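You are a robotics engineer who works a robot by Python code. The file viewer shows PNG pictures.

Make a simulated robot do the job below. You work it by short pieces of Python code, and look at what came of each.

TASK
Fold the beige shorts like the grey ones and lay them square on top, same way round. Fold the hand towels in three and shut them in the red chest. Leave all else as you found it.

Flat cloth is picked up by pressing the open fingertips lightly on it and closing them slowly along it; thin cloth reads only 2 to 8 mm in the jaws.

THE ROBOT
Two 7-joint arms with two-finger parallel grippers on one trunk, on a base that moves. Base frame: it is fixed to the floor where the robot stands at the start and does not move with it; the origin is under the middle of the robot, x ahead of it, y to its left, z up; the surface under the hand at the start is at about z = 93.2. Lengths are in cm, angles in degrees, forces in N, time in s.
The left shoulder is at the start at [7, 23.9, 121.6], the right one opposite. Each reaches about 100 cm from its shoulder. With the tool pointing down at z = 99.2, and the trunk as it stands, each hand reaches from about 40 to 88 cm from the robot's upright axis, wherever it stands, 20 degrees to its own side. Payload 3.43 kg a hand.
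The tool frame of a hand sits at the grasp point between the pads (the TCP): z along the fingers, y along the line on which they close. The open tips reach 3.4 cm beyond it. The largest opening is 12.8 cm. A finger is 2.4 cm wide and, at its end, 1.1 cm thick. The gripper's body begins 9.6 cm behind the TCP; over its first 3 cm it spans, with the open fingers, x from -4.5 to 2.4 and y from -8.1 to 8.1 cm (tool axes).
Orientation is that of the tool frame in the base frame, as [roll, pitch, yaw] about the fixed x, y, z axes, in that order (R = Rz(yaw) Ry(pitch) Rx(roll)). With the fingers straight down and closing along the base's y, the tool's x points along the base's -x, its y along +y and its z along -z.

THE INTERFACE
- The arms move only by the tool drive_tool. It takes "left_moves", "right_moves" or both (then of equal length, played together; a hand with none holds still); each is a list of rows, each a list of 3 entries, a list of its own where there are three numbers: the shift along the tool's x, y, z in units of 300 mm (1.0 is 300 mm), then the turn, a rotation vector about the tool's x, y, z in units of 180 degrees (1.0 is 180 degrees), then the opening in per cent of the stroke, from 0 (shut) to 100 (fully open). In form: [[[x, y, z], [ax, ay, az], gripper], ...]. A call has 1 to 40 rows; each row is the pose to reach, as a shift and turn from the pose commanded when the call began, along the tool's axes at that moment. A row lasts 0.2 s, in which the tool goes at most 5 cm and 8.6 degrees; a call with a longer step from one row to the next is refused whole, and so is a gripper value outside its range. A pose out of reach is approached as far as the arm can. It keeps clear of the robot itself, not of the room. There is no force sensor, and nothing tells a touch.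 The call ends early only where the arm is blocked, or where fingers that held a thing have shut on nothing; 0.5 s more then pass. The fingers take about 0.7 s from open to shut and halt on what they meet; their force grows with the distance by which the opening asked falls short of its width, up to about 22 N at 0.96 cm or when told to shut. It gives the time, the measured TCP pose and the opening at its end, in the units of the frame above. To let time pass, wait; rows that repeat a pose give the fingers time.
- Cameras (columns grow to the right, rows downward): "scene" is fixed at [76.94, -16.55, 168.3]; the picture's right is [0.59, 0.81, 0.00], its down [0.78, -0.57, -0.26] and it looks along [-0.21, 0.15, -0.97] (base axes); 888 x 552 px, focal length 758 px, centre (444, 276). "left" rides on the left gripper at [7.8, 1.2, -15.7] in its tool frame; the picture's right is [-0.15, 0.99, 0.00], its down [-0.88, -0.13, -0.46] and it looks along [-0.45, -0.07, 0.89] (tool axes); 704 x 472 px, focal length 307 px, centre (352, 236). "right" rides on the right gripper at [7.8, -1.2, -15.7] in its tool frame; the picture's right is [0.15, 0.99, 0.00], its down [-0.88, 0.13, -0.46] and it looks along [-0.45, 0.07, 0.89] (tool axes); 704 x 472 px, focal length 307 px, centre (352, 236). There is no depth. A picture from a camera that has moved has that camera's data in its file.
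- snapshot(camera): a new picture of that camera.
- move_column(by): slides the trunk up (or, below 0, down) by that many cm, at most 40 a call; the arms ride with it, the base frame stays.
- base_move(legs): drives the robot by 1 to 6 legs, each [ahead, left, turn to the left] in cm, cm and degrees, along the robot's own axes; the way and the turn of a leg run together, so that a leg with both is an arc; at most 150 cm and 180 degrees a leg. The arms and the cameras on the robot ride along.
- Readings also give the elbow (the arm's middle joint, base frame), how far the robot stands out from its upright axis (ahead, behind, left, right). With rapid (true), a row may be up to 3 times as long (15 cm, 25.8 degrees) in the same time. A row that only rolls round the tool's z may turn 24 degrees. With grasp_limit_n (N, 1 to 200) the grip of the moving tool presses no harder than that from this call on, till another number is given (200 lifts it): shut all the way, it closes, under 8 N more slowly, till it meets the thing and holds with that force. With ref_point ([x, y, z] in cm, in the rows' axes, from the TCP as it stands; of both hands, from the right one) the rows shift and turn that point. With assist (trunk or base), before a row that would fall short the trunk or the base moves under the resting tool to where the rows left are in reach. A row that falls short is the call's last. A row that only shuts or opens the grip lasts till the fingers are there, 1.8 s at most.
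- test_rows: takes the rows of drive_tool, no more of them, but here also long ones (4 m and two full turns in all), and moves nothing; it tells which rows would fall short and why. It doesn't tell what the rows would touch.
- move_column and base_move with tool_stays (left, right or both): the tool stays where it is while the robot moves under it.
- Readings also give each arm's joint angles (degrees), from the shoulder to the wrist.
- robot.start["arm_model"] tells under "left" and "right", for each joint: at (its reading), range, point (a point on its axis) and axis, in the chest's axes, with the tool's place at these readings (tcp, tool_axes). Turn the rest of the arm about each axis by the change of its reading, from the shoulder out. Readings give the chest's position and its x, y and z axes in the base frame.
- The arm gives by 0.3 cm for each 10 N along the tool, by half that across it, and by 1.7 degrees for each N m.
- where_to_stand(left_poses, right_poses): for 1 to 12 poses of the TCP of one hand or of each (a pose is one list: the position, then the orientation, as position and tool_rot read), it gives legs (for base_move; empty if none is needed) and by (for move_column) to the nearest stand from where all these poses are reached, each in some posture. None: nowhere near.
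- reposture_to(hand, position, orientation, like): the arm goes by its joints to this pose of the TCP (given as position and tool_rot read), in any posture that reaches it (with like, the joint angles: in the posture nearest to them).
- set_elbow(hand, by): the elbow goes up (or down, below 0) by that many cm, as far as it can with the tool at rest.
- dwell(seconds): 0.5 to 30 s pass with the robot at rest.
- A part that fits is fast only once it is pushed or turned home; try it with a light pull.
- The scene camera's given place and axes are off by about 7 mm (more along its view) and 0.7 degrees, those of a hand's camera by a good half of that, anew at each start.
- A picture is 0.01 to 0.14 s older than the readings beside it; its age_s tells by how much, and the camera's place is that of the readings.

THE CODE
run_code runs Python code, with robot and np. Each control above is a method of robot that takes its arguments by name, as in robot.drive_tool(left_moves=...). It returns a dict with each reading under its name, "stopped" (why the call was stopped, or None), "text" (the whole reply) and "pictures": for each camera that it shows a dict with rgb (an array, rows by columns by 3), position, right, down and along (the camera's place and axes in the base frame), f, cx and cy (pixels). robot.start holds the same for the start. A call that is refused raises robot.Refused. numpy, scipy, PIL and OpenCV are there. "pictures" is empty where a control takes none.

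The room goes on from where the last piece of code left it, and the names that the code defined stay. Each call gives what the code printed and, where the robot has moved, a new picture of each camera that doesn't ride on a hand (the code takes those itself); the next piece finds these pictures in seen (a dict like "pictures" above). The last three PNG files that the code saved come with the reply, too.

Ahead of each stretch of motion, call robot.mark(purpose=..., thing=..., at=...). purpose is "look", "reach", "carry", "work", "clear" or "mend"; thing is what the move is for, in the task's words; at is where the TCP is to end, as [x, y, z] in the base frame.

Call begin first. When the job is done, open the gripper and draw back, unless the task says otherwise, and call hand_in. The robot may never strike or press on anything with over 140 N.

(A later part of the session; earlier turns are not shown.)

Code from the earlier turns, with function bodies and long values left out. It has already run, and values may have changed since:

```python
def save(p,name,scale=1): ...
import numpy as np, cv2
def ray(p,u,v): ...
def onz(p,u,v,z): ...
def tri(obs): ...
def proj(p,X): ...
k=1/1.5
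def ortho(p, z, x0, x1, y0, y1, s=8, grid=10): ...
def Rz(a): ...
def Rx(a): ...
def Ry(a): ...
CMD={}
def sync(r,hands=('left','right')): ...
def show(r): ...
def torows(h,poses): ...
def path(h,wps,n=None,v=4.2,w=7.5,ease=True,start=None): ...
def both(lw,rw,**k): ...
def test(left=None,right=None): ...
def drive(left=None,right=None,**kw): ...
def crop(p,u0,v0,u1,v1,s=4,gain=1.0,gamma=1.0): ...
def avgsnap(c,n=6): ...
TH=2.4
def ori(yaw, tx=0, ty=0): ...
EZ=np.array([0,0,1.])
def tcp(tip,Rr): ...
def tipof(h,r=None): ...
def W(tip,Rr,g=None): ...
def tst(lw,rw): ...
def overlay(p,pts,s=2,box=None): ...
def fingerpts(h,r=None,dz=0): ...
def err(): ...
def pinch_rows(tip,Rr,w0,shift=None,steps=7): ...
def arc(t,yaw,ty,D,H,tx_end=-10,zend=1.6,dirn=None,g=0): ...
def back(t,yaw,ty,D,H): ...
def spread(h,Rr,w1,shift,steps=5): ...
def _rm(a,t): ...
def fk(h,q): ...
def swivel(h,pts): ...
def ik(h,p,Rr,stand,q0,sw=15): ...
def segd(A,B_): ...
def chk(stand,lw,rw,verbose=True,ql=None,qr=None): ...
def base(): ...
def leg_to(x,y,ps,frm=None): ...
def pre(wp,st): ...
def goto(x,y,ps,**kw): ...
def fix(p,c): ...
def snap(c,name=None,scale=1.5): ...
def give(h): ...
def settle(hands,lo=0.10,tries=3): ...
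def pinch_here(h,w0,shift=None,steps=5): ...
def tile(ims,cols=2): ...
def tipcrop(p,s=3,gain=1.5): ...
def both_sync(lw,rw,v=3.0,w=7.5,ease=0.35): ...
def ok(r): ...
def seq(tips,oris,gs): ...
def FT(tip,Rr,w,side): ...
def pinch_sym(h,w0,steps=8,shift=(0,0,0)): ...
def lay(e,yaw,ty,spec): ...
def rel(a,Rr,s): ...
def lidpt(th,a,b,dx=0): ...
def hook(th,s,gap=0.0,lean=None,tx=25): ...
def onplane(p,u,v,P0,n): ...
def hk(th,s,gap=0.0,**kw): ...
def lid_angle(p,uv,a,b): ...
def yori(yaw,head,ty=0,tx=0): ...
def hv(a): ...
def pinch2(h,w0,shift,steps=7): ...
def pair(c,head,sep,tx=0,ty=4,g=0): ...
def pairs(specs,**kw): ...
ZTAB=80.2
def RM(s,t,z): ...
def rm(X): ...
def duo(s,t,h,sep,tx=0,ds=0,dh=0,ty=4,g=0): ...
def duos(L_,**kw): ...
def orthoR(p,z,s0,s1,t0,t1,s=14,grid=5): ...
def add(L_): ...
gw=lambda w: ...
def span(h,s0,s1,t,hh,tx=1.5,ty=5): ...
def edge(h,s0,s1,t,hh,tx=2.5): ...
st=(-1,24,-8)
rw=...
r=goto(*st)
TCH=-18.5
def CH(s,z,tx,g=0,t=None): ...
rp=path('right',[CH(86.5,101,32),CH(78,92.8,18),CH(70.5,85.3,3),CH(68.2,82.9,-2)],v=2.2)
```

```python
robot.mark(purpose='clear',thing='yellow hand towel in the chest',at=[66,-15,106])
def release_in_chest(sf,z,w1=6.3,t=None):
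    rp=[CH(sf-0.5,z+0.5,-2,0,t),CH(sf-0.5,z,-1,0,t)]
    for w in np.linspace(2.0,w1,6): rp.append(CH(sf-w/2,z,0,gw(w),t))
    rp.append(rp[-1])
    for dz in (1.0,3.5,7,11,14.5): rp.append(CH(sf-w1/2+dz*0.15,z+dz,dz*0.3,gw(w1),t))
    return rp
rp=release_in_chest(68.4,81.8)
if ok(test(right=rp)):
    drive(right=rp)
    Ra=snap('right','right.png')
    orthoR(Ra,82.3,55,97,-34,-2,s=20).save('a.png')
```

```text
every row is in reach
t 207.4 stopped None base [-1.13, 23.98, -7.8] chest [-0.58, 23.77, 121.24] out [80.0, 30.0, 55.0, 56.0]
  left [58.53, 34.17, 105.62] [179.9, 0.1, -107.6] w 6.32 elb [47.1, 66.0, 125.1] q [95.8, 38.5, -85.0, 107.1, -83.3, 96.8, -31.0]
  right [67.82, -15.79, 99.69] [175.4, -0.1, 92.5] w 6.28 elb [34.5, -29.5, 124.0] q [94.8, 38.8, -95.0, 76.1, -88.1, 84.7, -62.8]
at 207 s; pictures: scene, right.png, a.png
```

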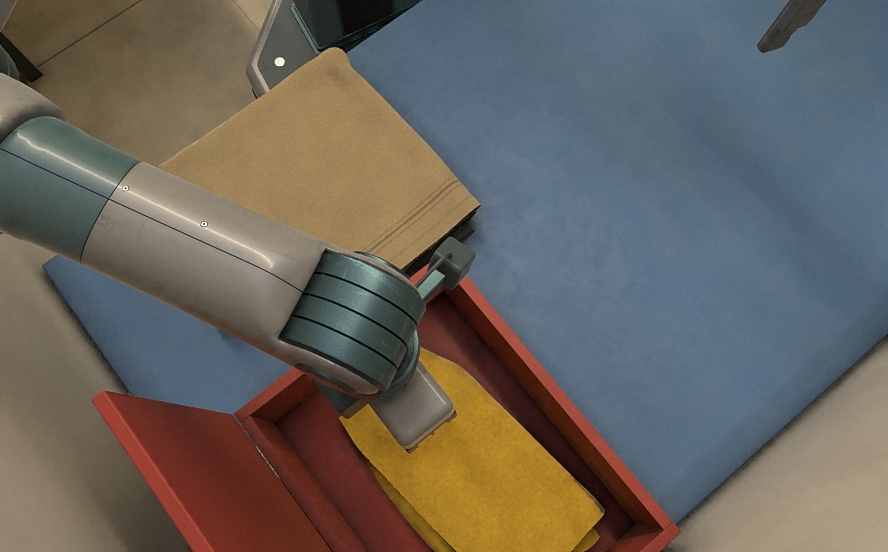

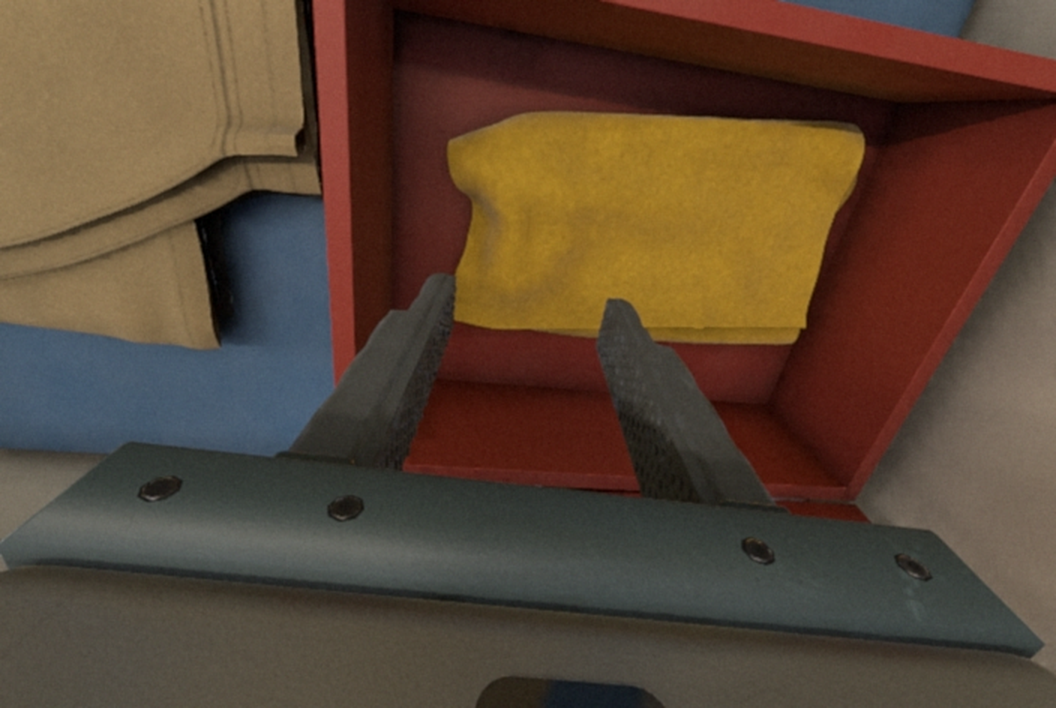

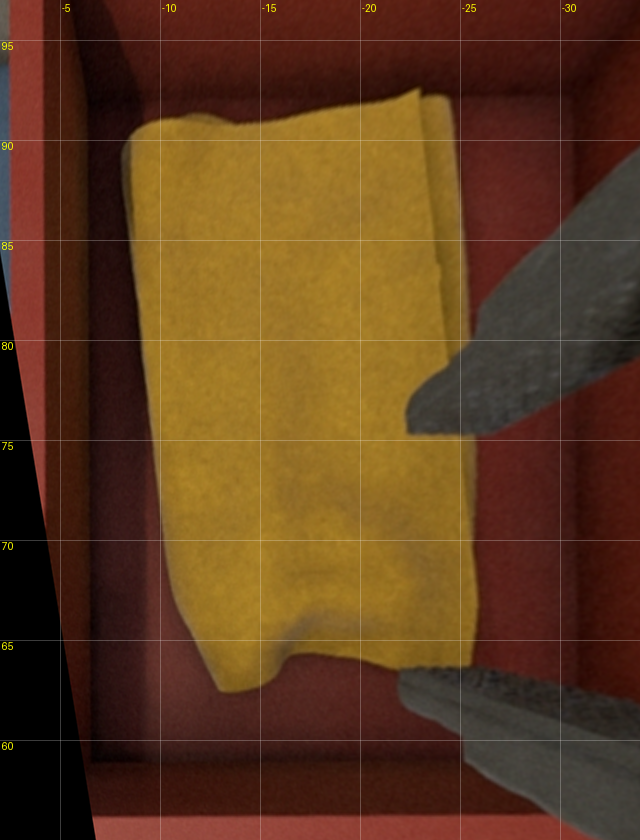

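```python
st=(-2,58,5)
hl=W((72,90,97),yori(90,-30,-3,8),gw(4.5)); hr=W((63,71,97),yori(-90,3,3,5),gw(4.5))
pl,pr=pre(hl,st),pre(hr,st); print(pl[0],pr[0])
lp,rp=both_sync([((66,36,103),ori(62,3),40),pl],[((67,-3,103),ori(-92,5),45),pr],v=4.2)
chk((*st,121.2),[hl,W((74,91.5,80.3),yori(90,-42,-3,0))],[hr,W((65,72,80.3),yori(-90,6,3,0))])
if ok(test(lp,rp)):
    robot.mark(purpose='reach',thing='white hand towel, two corners',at=hr[0].tolist())
    r=drive(lp,rp)
    if not r['stopped']:
        Sa=snap('scene')
        r=goto(*st)
        Lb=snap('left','left.png',2); Rb=snap('right','right.png',2)
        tile([ortho(p,81,55,90,64,100,s=24,grid=5) for p in (Lb,Rb)]).save('a.png')
```

```text
[ 77.87  39.23 100.36] [ 64.82  22.12 100.38]
L e0.0 q[  99   32 -104   67  -76   76  -90] elb[ 38. 106. 126.] R e0.0 q[  99    5 -101   77  -82   78  -20] elb[ 49.  38. 128.] gap 22
L e0.0 q[  83   19 -105   38  -77   76 -117] elb[ 42.  97. 116.] R e0.0 q[  85   -2 -108   58  -82   70  -34] elb[ 49.  43. 117.] gap 22
every row is in reach
t 211.2 stopped None base [-1.13, 23.98, -7.8] chest [-0.5, 23.94, 120.98] out [82.0, 30.0, 53.0, 32.0]
  left [77.83, 39.12, 100.41] [-172.0, -2.9, -130.2] w 4.6 elb [48.8, 62.7, 121.0] q [89.5, 33.7, -83.5, 69.6, -90.3, 87.3, -86.7]
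  right [64.87, 22.05, 100.37] [174.9, -3.0, 82.6] w 4.45 elb [44.8, -8.11, 125.0] q [95.6, 6.7, -93.6, 79.5, -88.3, 83.6, -17.2]
t 213.9 stopped None base [-2.32, 56.34, 6.0] chest [-1.83, 56.96, 120.98] out [82.0, 30.0, 53.0, 32.0]
  left [70.74, 90.12, 100.42] [-171.9, -3.0, -116.6] w 4.6 elb [37.0, 106.1, 121.0] q [89.5, 33.8, -83.5, 69.7, -90.3, 87.3, -86.7]
  right [62.14, 70.46, 100.39] [174.8, -2.9, 96.3] w 4.45 elb [49.8, 36.4, 125.0] q [95.6, 6.6, -93.6, 79.5, -88.3, 83.6, -17.2]
at 214 s; pictures: scene, left.png, right.png, a.png
```

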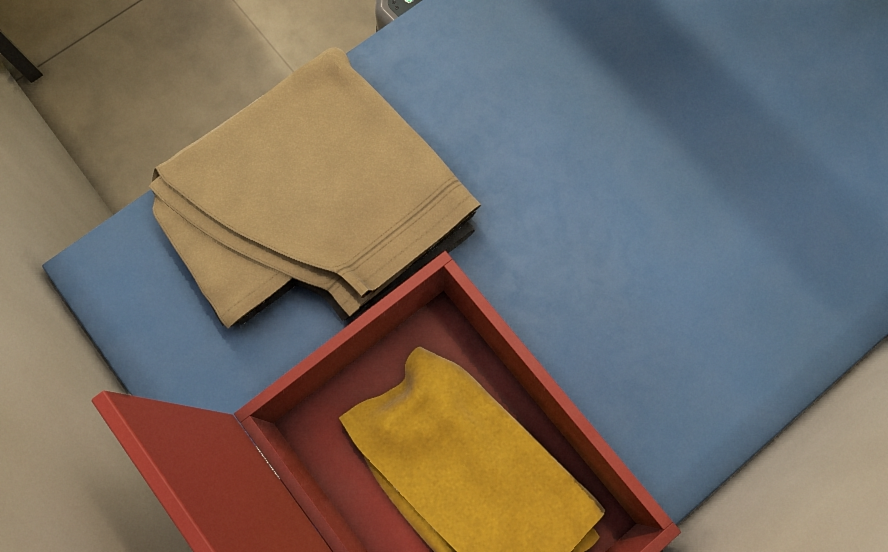

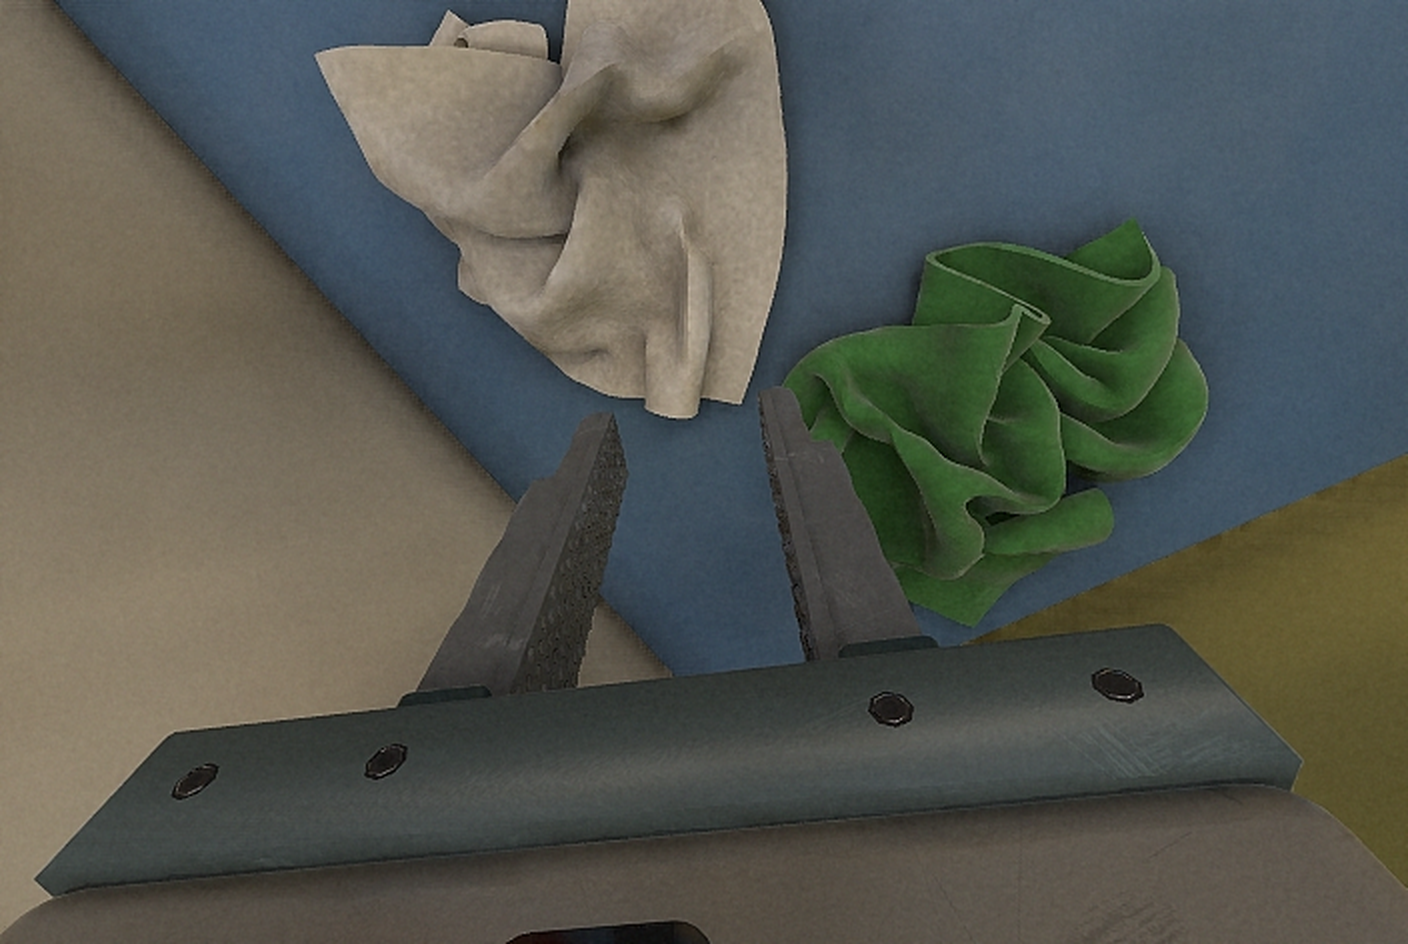

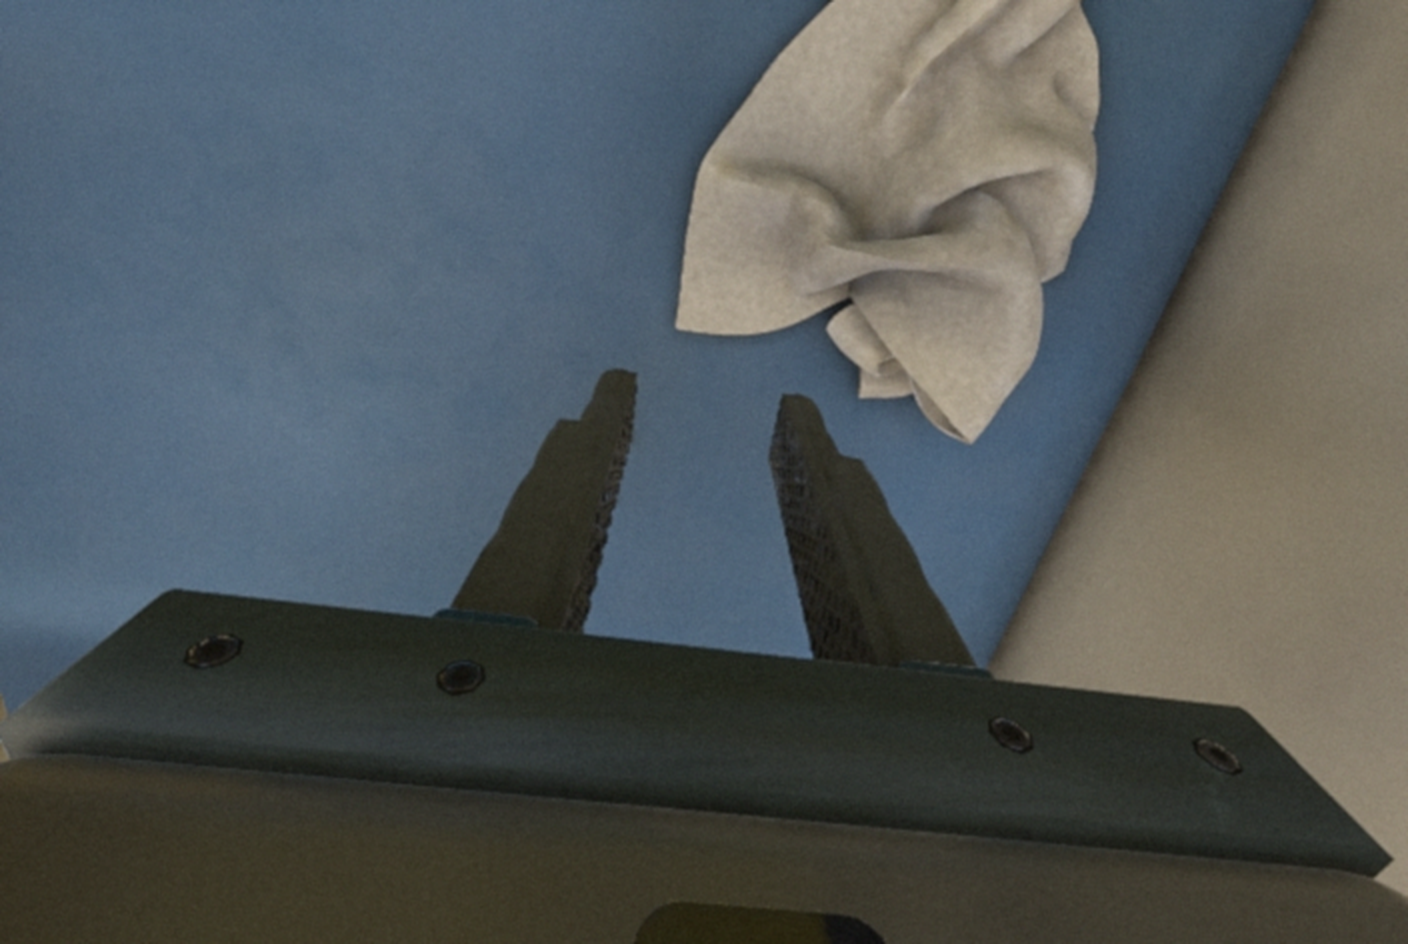

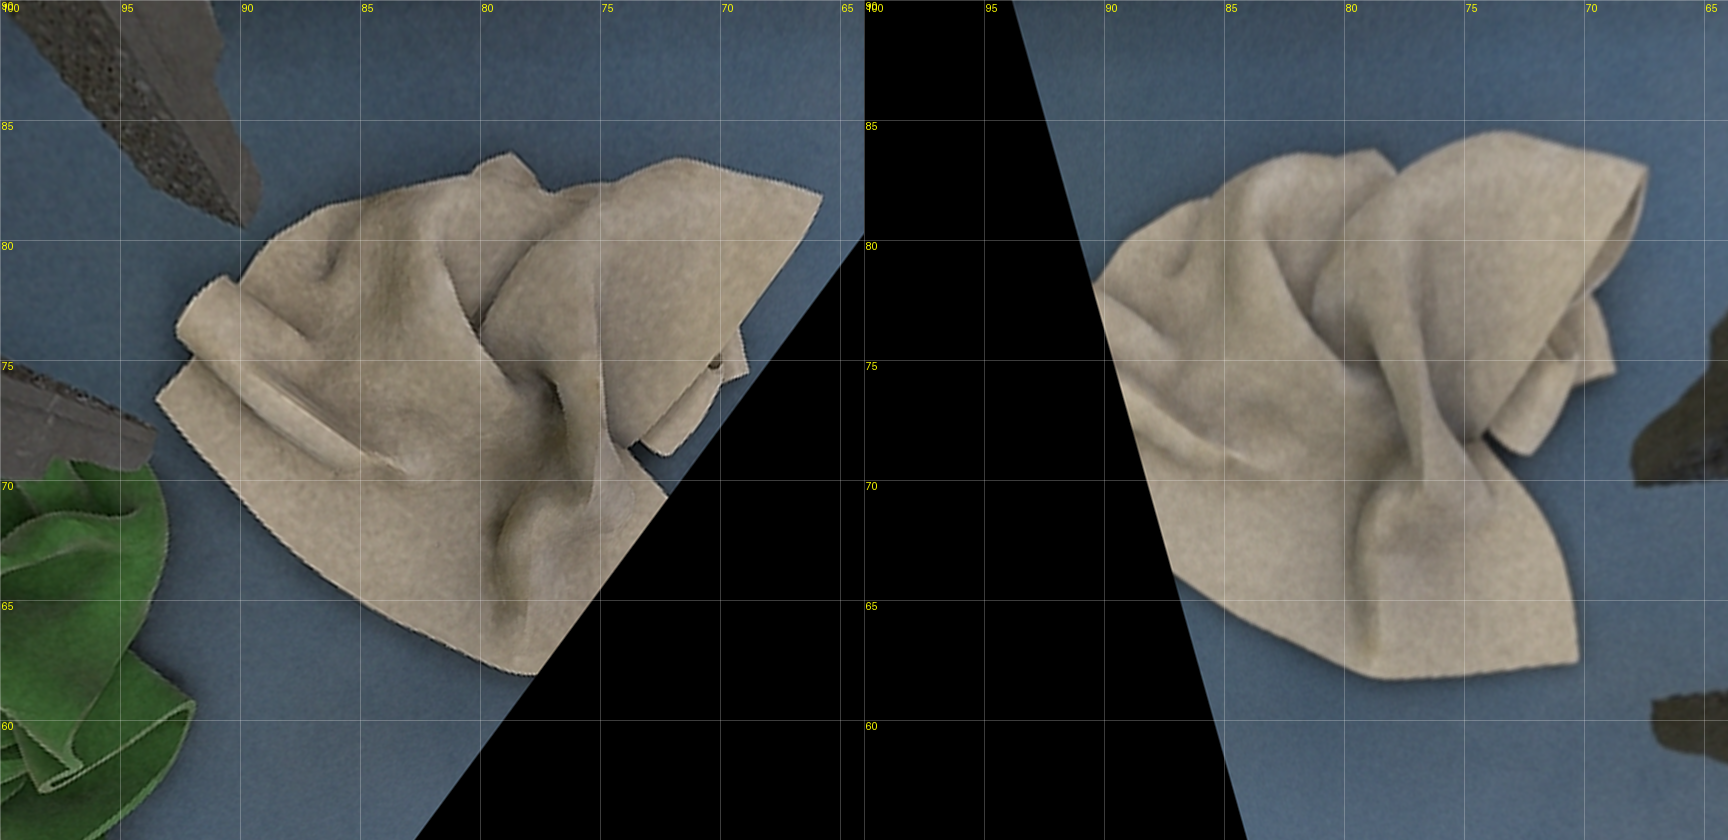

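```python
W1=onz(Rb,675/2,328/2,80.55); W2=onz(Lb,742/2,404/2,80.55); W2b=onz(Lb,765/2,320/2,80.55); W1b=onz(Rb,686/2,240/2,80.55)
hd=lambda v:np.degrees(np.arctan2(v[1],v[0]))
n1=hd(W1b-W1)-90; n2=hd(W2-W2b)-90; print(W1,W2,n1,n2)
def bite(h,C,n,a0,a1,side,hh,tx=2.5,ty=3):
    """pads at a0 (outer) and a1 (inner) along the inward heading n from corner C; side cm along the edge"""
    sg=-1 if h=='left' else 1
    P_=np.array([C[0],C[1],ZTAB+hh])+hv(n)*(a0+a1)/2+hv(n+90)*sg*side
    return W(P_,yori(-90*sg,n-TH,ty*sg,tx),gw(a1-a0))
bl=lambda a0,a1,hh,tx=2.5:bite('left',W2,n2,a0,a1,2.1,hh,tx)
br=lambda hh:bite('right',W1,n1,-0.5,3.1,2.1,hh)
lp,rp=both_sync([bl(0.9,1.4,5,6),bl(0.9,1.4,1.5,6),bl(0.9,1.4,0.15,6)],[br(7),br(4.5),br(3.5)],v=2.6)
lp+=[bl(0.9,2.3,0.2,7),bl(0.9,3.0,0.28,8),bl(0.9,3.6,0.33,8),bl(0.9,3.6,0.33,8),bl(0.5,3.4,1.1,5),bl(-0.5,3.1,1.1),bl(-0.5,3.1,0.6),bl(-0.5,3.1,-0.08)]
rp+=[br(h_) for h_ in (3.0,2.6,2.2,1.8,1.4,1.0,0.5,-0.08)]
if ok(test(lp,rp)):
    drive(lp,rp); err()
    La=snap('left'); Ra=snap('right')
    tile([tipcrop(p,gain=1.2) for p in (La,Ra)]).save('a.png')
```

```text
[62.42 70.17 80.55] [73.42 93.66 80.55] 6.125986132840097 -47.77162131455282
every row is in reach
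t 217.6 stopped None base [-2.32, 56.33, 5.9] chest [-1.87, 56.81, 120.99] out [85.0, 30.0, 46.0, 30.0]
  left [72.89, 91.44, 83.75] [-177.6, -3.1, -137.8] w 3.59 elb [40.0, 99.7, 113.0] q [78.4, 24.0, -87.0, 47.1, -92.8, 80.8, -121.1]
  right [63.39, 72.08, 83.67] [177.5, -3.0, 96.1] w 3.59 elb [49.0, 40.19, 114.6] q [82.1, 1.4, -99.3, 66.9, -94.9, 74.3, -23.2]
left meas-cmd [ 0.12 -0.07  0.24] tip [72.85 91.21 80.36]
right meas-cmd [ 0.03 -0.12  0.16] tip [63.52 72.27 80.28]
at 218 s; pictures: scene, a.png
```

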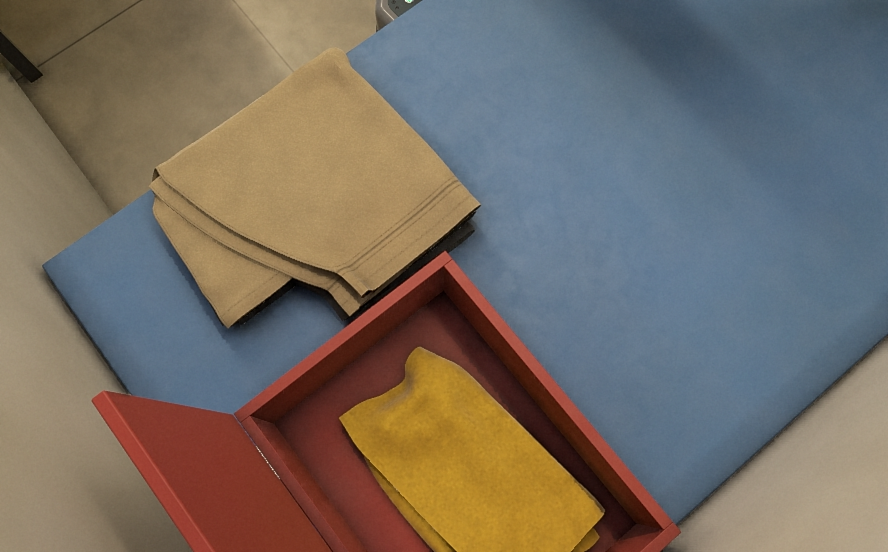

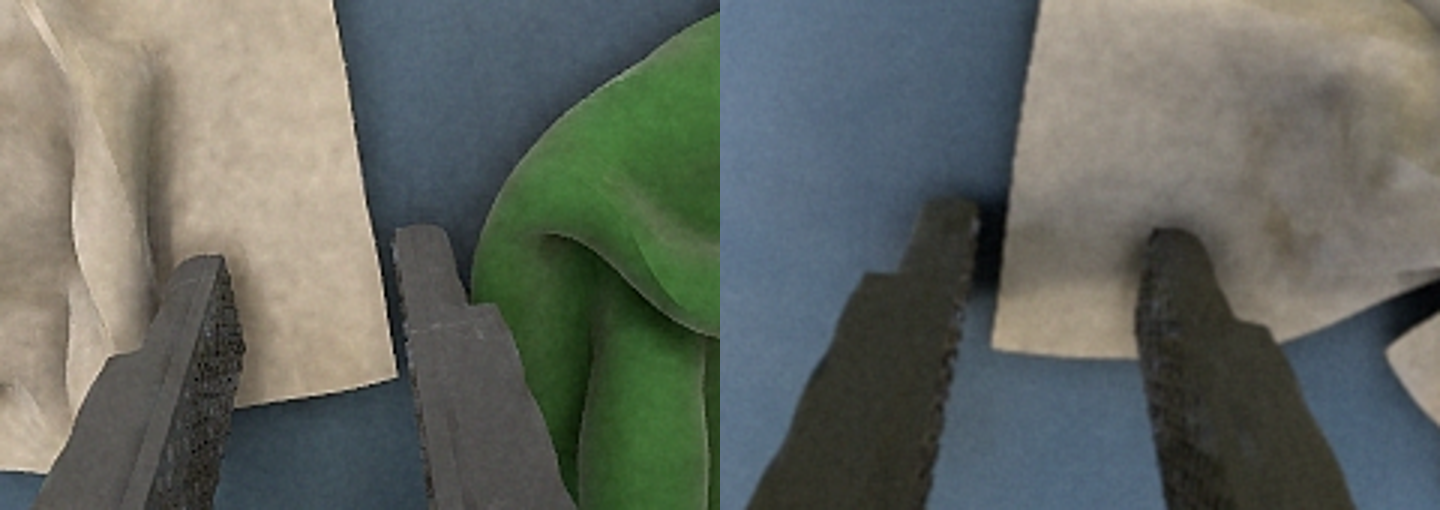

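```python
robot.mark(purpose='work',thing='white hand towel: pinch both corners and lift it open',at=[58,42,137])
drive(pinch2('left',3.6,hv(n2)*1.3,steps=6),pinch2('right',3.6,hv(n1)*1.3,steps=6))
La=snap('left'); Ra=snap('right')
tile([tipcrop(p,gain=1.2) for p in (La,Ra)]).save('a.png')
pl=CMD['left'];pr=CMD['right']
lw=[(pl[0]+EZ*4,pl[1],0)]; rw=[(pr[0]+EZ*4,pr[1],0)]
for s in [((69,77,97),-16,22.6,4),((65,66,116),-3,23.3,14),((59,55,133),6,23.5,28)]:
    a_,b_=pair(*s); lw.append(a_); rw.append(b_)
lp,rp=both_sync(lw,rw,v=3.8); print(len(lp))
chk((*base(),121.0),lp[2::3],rp[2::3]); r=test(lp,rp)
```

```text
t 224.3 stopped None base [-2.32, 56.33, 5.9] chest [-1.92, 56.8, 120.98] out [85.0, 30.0, 44.0, 30.0]
  left [73.71, 90.52, 83.78] [-177.9, -2.7, -137.8] w 0.86 elb [40.7, 98.1, 113.1] q [78.6, 21.7, -87.2, 44.0, -93.1, 80.8, -121.7]
  right [64.64, 72.22, 83.73] [177.7, -3.0, 96.2] w 0.47 elb [48.9, 41.0, 114.5] q [82.0, 0.3, -98.9, 62.9, -94.1, 74.6, -26.3]
19
L e0.0 q[  89   23 -103   46  -77   78 -115] elb[ 41.  99. 120.] R e0.0 q[  91    0 -105   64  -84   73  -22] elb[ 49.  41. 121.] gap 20
L e0.0 q[  97   26 -106   57  -74   79  -89] elb[ 39. 101. 125.] R e0.0 q[  98    6 -104   72  -82   76   -7] elb[ 49.  36. 126.] gap 22
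L e0.0 q[ 108   30 -107   73  -73   79  -66] elb[ 37. 103. 132.] R e0.0 q[ 107   15 -101   83  -80   81   -7] elb[ 48.  29. 133.] gap 24
L e0.0 q[ 119   29 -104   85  -72   80  -44] elb[ 34. 102. 140.] R e0.0 q[ 118   25 -100   91  -77   84  -16] elb[ 44.  22. 140.] gap 24
L e0.0 q[126  26 -99  92 -74  83 -29] elb[ 32. 100. 144.] R e0.0 q[ 129   32 -101   97  -75   85  -22] elb[ 38.  16. 144.] gap 24
L e0.0 q[130  23 -93  93 -76  88 -19] elb[ 31.  98. 147.] R e0.0 q[ 137   37 -103   99  -72   84  -28] elb[ 34.  13. 147.] gap 24
every row is in reach
at 224 s; pictures: scene, a.png
```

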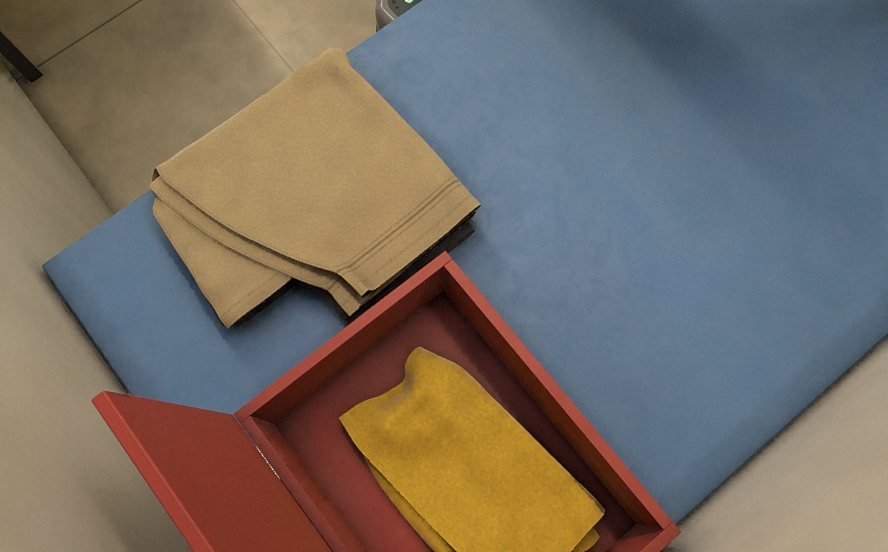

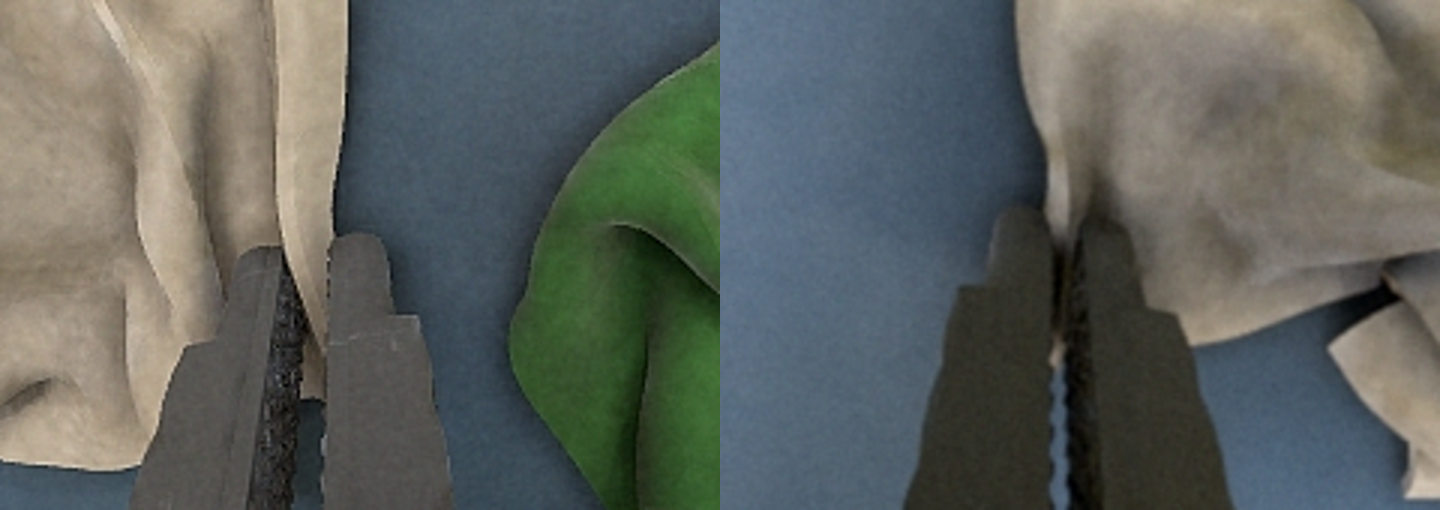

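```python
drive(lp,rp)
La=snap('left','left.png'); Ra=snap('right','right.png')
```

```text
t 229.6 stopped None base [-2.32, 56.33, 5.9] chest [-1.91, 56.63, 120.92] out [62.0, 30.0, 43.0, 57.0]
  left [56.17, 66.52, 135.88] [-152.1, -3.8, -84.4] w 0.47 elb [34.6, 96.7, 144.4] q [123.7, 20.5, -78.5, 93.9, -82.9, 99.6, -13.7]
  right [58.6, 42.77, 135.91] [152.0, -4.1, 95.9] w 0.43 elb [37.9, 11.6, 141.3] q [124.8, 40.0, -80.0, 100.8, -80.5, 99.8, -25.5]
at 230 s; pictures: scene, left.png, right.png
```

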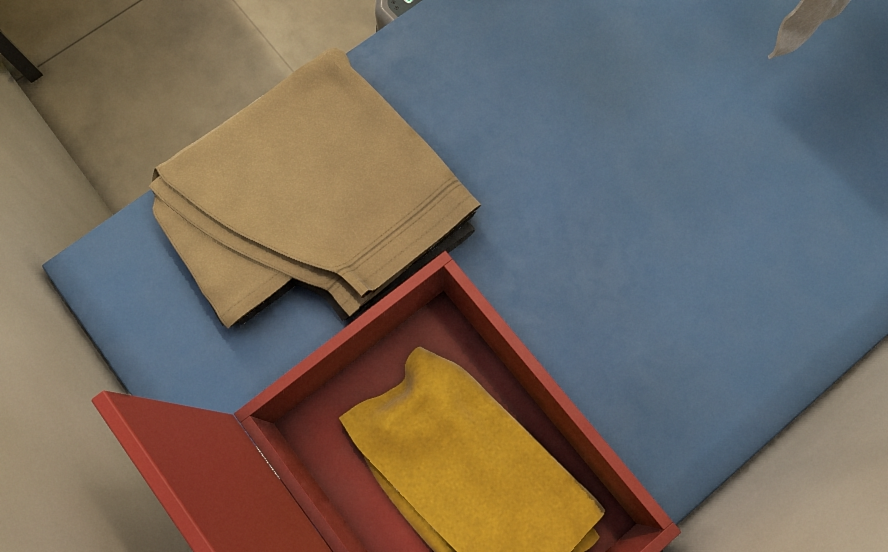

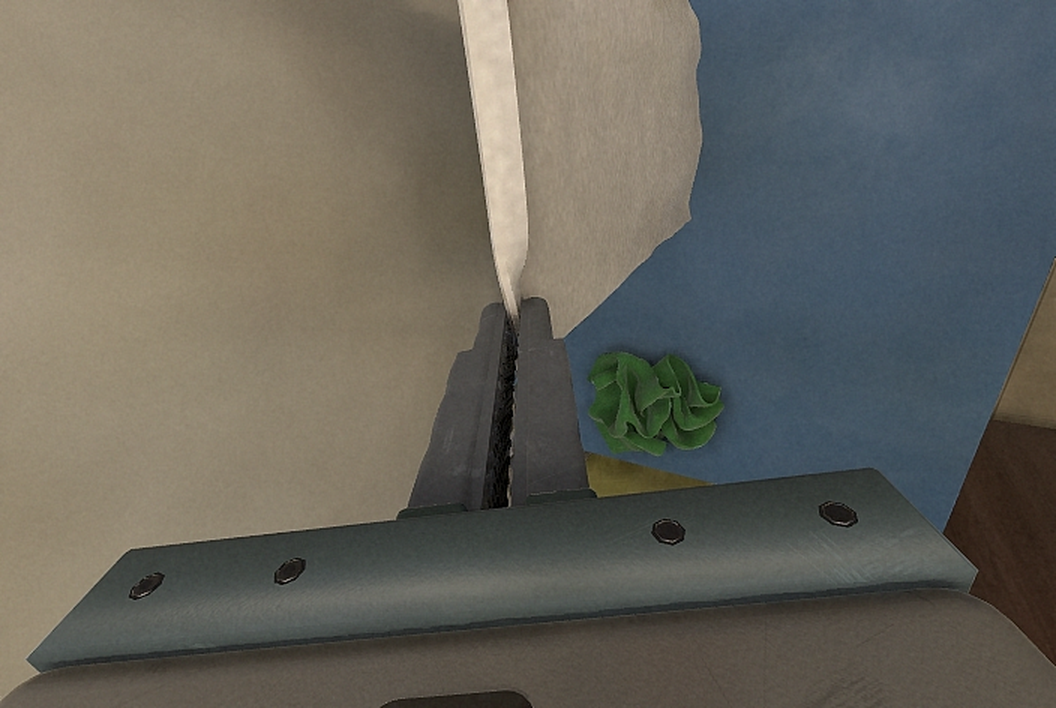

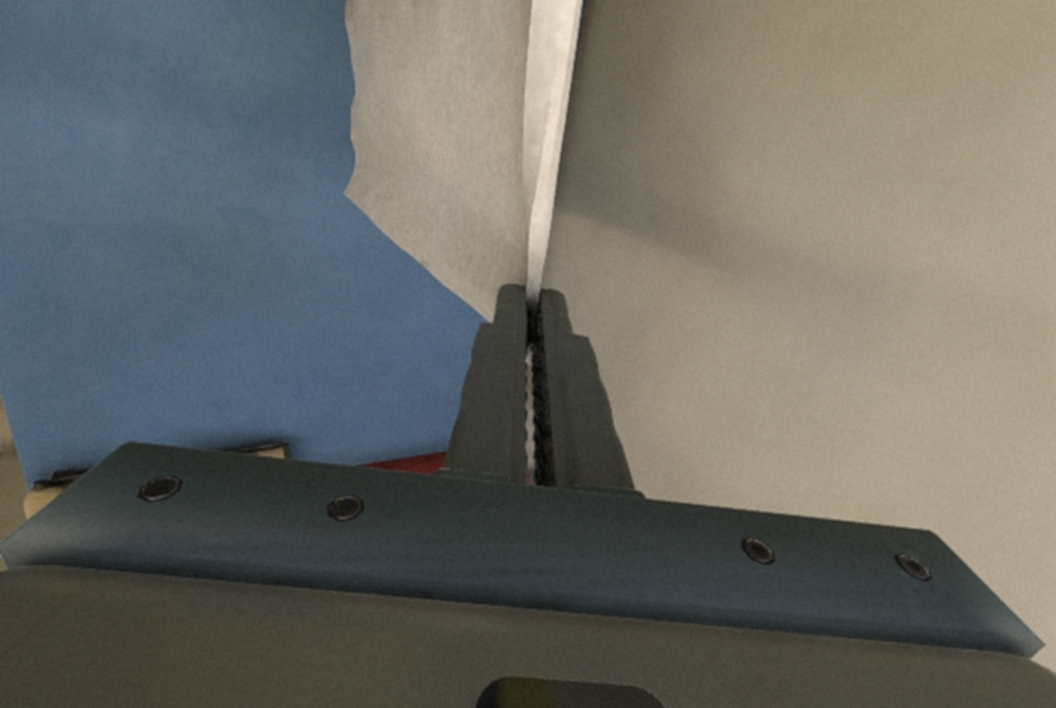

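```python
Sa=snap('scene')
X,e=tri([(Sa,769,58),(Ra,343*k,193*k)]); print(X,e,'drop',tipof('right')[2]-X[2], tipof('right'),tipof('left'),onz(La,691*k,219*k,X[2]))
robot.mark(purpose='carry',thing='white hand towel to the free part of the table',at=[53,11,136])
r=goto(-7,28,2.4)
La=snap('left','left.png'); Ra=snap('right','right.png'); Sa=snap('scene')
```

```text
[59.83 42.91 87.98] [0.79, 0.79] drop 44.938777868901454 [ 60.17  43.15 132.92] [ 57.77  66.48 132.88] [58.49 69.47 87.98]
t 234.5 stopped None base [-6.82, 27.96, 2.3] chest [-6.56, 28.06, 120.92] out [62.0, 30.0, 43.0, 57.0]
  left [51.99, 34.37, 135.9] [-152.0, -3.9, -87.5] w 0.47 elb [32.3, 65.7, 144.4] q [123.7, 20.4, -78.5, 94.0, -82.9, 99.6, -13.2]
  right [53.03, 10.57, 135.92] [152.1, -4.0, 92.5] w 0.43 elb [30.4, -19.3, 141.4] q [124.8, 39.9, -80.0, 100.7, -80.6, 99.8, -25.6]
at 235 s; pictures: scene, left.png, right.png
```

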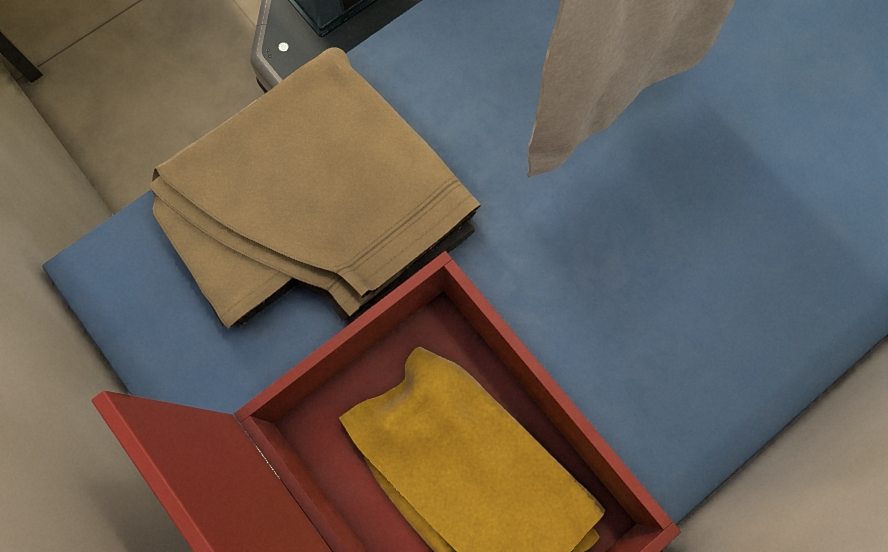

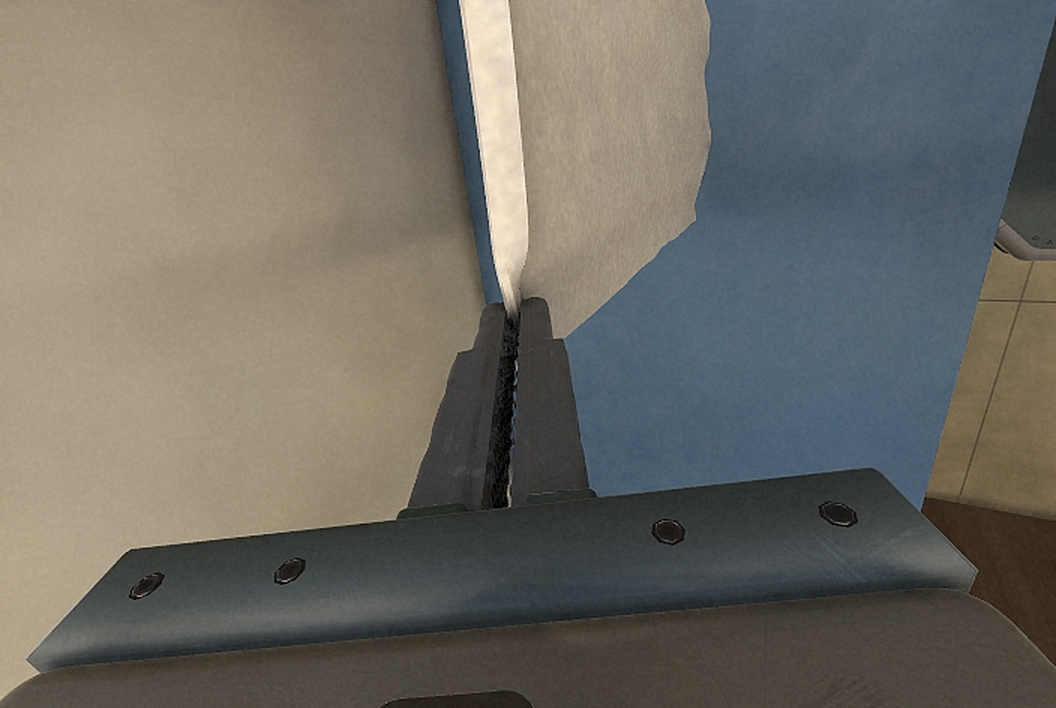

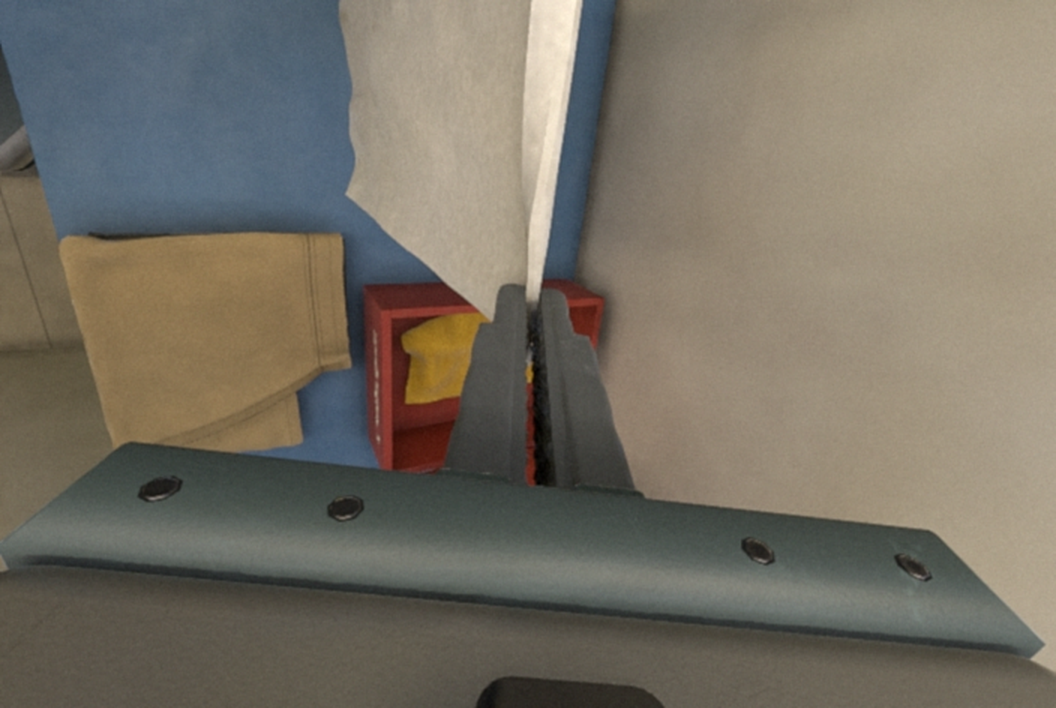

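```python
X,e=tri([(Sa,528.5,177),(Ra,345*k,194*k)]); print(rm(X),e,'drop',tipof('right')[2]-X[2], rm(tipof('right')),rm(tipof('left')),rm(onz(La,696*k,220*k,X[2])))
def layout(Hh,dh,SEP,T0=24.5,S0=38.0,hflap=13.6):
    D=Hh+1.6-hflap
    p1=[duo(33.5,T0,Hh+3,SEP,26,dh=dh)]
    p2=[duo(33.8,T0,Hh+0.3,SEP,25,dh=dh),duo(37,T0,Hh-1.2,SEP,24,dh=dh),duo(S0+4.5,T0,Hh-3.0,SEP,22,dh=dh),duo(S0+18,T0,Hh-16.4,SEP,14,dh=dh),duo(S0+D,T0,hflap,SEP,6,dh=dh)]
    lp,rp=duos(p1,v=2.6,ease=0.9)
    c0={h:list(CMD[h]) for h in CMD}; CMD['left'],CMD['right']=list(lp[-1]),list(rp[-1])
    lp2,rp2=duos(p2,v=2.8); CMD.update(c0); return lp+lp2,rp+rp2
drop=tipof('right')[2]-X[2]
if 43<drop<48:
    Hh=45.8; SEP=23.45
    lp,rp=layout(Hh,-0.8,SEP,hflap=14.2)
    if ok(test(lp,rp)):
        robot.mark(purpose='work',thing='white hand towel: lay it out flat',at=rp[-1][0].tolist())
        drive(lp,rp)
        La=snap('left'); Ra=snap('right'); Sa=snap('scene')
        tile([orthoR(p,80.6,30,80,5,45) for p in (Sa,La,Ra)],3).save('a.png')
```

```text
[55.02  8.4  86.53] [0.95, 0.95] drop 46.38851058899441 [ 55.02   8.55 132.92] [ 54.98  31.96 132.9 ] [55.71 35.17 86.53]
every row is in reach
t 244.6 stopped None base [-6.82, 27.96, 2.3] chest [-6.42, 28.06, 120.93] out [82.0, 30.0, 40.0, 46.0]
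  left [69.31, 39.31, 96.97] [-173.7, -4.2, -87.5] w 0.47 elb [40.5, 63.1, 120.9] q [89.9, 16.4, -90.2, 65.4, -92.2, 82.3, -40.6]
  right [70.33, 15.43, 97.75] [173.8, -4.1, 92.2] w 0.43 elb [41.9, -8.7, 122.1] q [91.7, 24.7, -92.4, 69.2, -89.6, 81.6, -44.9]
at 245 s; pictures: scene, a.png
```

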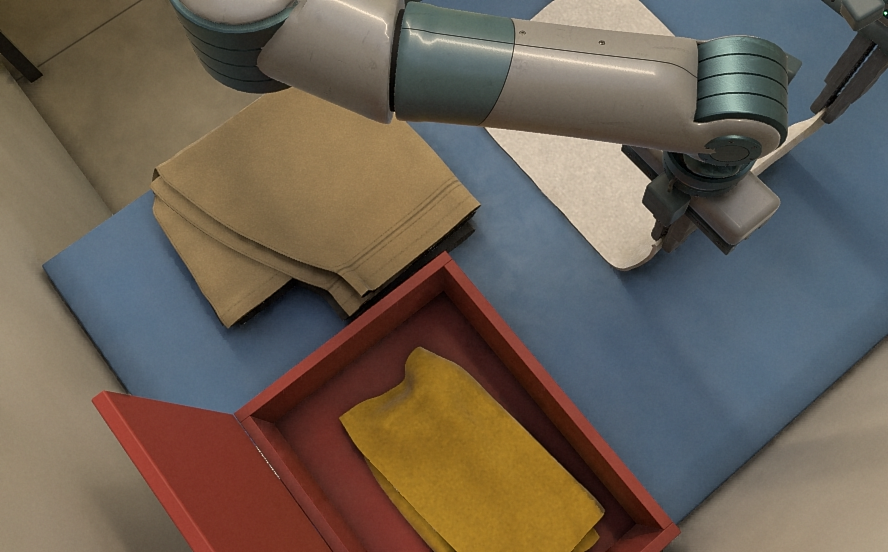

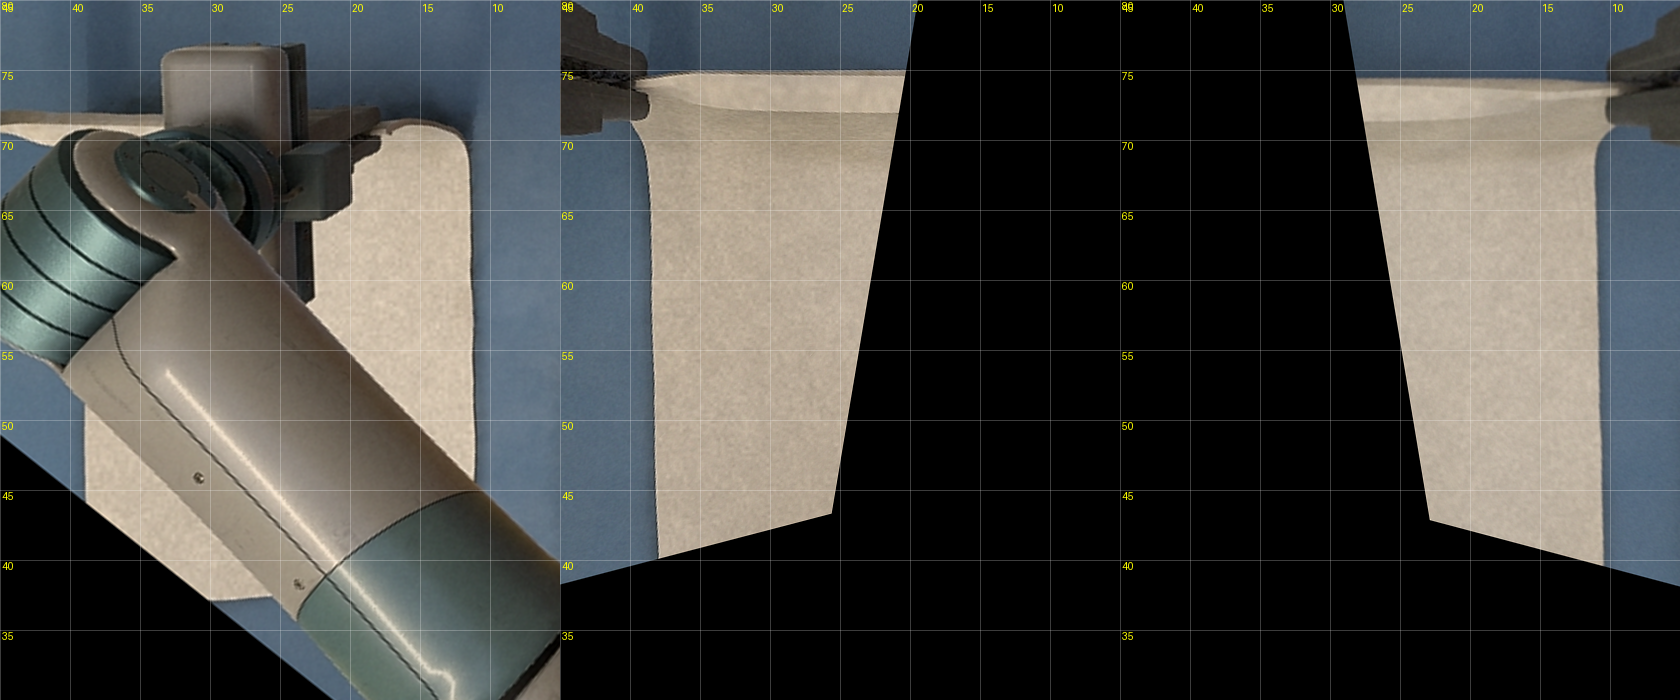

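```python
robot.mark(purpose='work',thing='white hand towel: fold the far third over',at=RM(57.3,13,86).tolist())
lp,rp=duos([duo(68.0,24.55,12.2,SEP,8,ds=-0.1,dh=-0.6),duo(62,24.6,7.2,SEP,12,ds=-0.2,dh=-0.3),duo(57.4,24.6,2.6,SEP,15,ds=-0.2)],v=2.4)
add([duo(57.4+ds,24.6,h,SEP,tx,ds=-0.2,g=gw(w)) for ds,h,tx,w in ((-0.1,2.7,13,1.8),(-0.5,2.9,10,3.4),(-1.0,3.0,7,5.0),(-1.3,3.1,5,6.0),(-1.8,3.8,4,6.0),(-3.5,5.6,3,5.5))])
if ok(test(lp,rp)):
    drive(lp,rp)
    La=snap('left'); Ra=snap('right'); Sa=snap('scene')
    tile([orthoR(p,80.8,30,80,5,45) for p in (Sa,La,Ra)],3).save('a.png')
    tile([crop(La,180,20,520,300,2.2,1.1),crop(Ra,180,20,520,300,2.2,1.1)]).save('b.png')
```

```text
every row is in reach
t 248.6 stopped None base [-6.82, 27.96, 2.3] chest [-6.52, 28.06, 120.94] out [66.0, 30.0, 48.0, 55.0]
  left [52.0, 38.67, 89.17] [-177.0, -3.9, -87.7] w 5.54 elb [37.3, 71.2, 117.1] q [84.7, 28.0, -95.1, 102.8, -98.5, 79.0, -14.3]
  right [53.22, 14.8, 89.19] [176.9, -4.0, 92.4] w 5.5 elb [37.9, -17.4, 118.4] q [86.7, 37.3, -97.8, 105.7, -97.0, 76.3, -20.5]
at 249 s; pictures: scene, a.png, b.png
```

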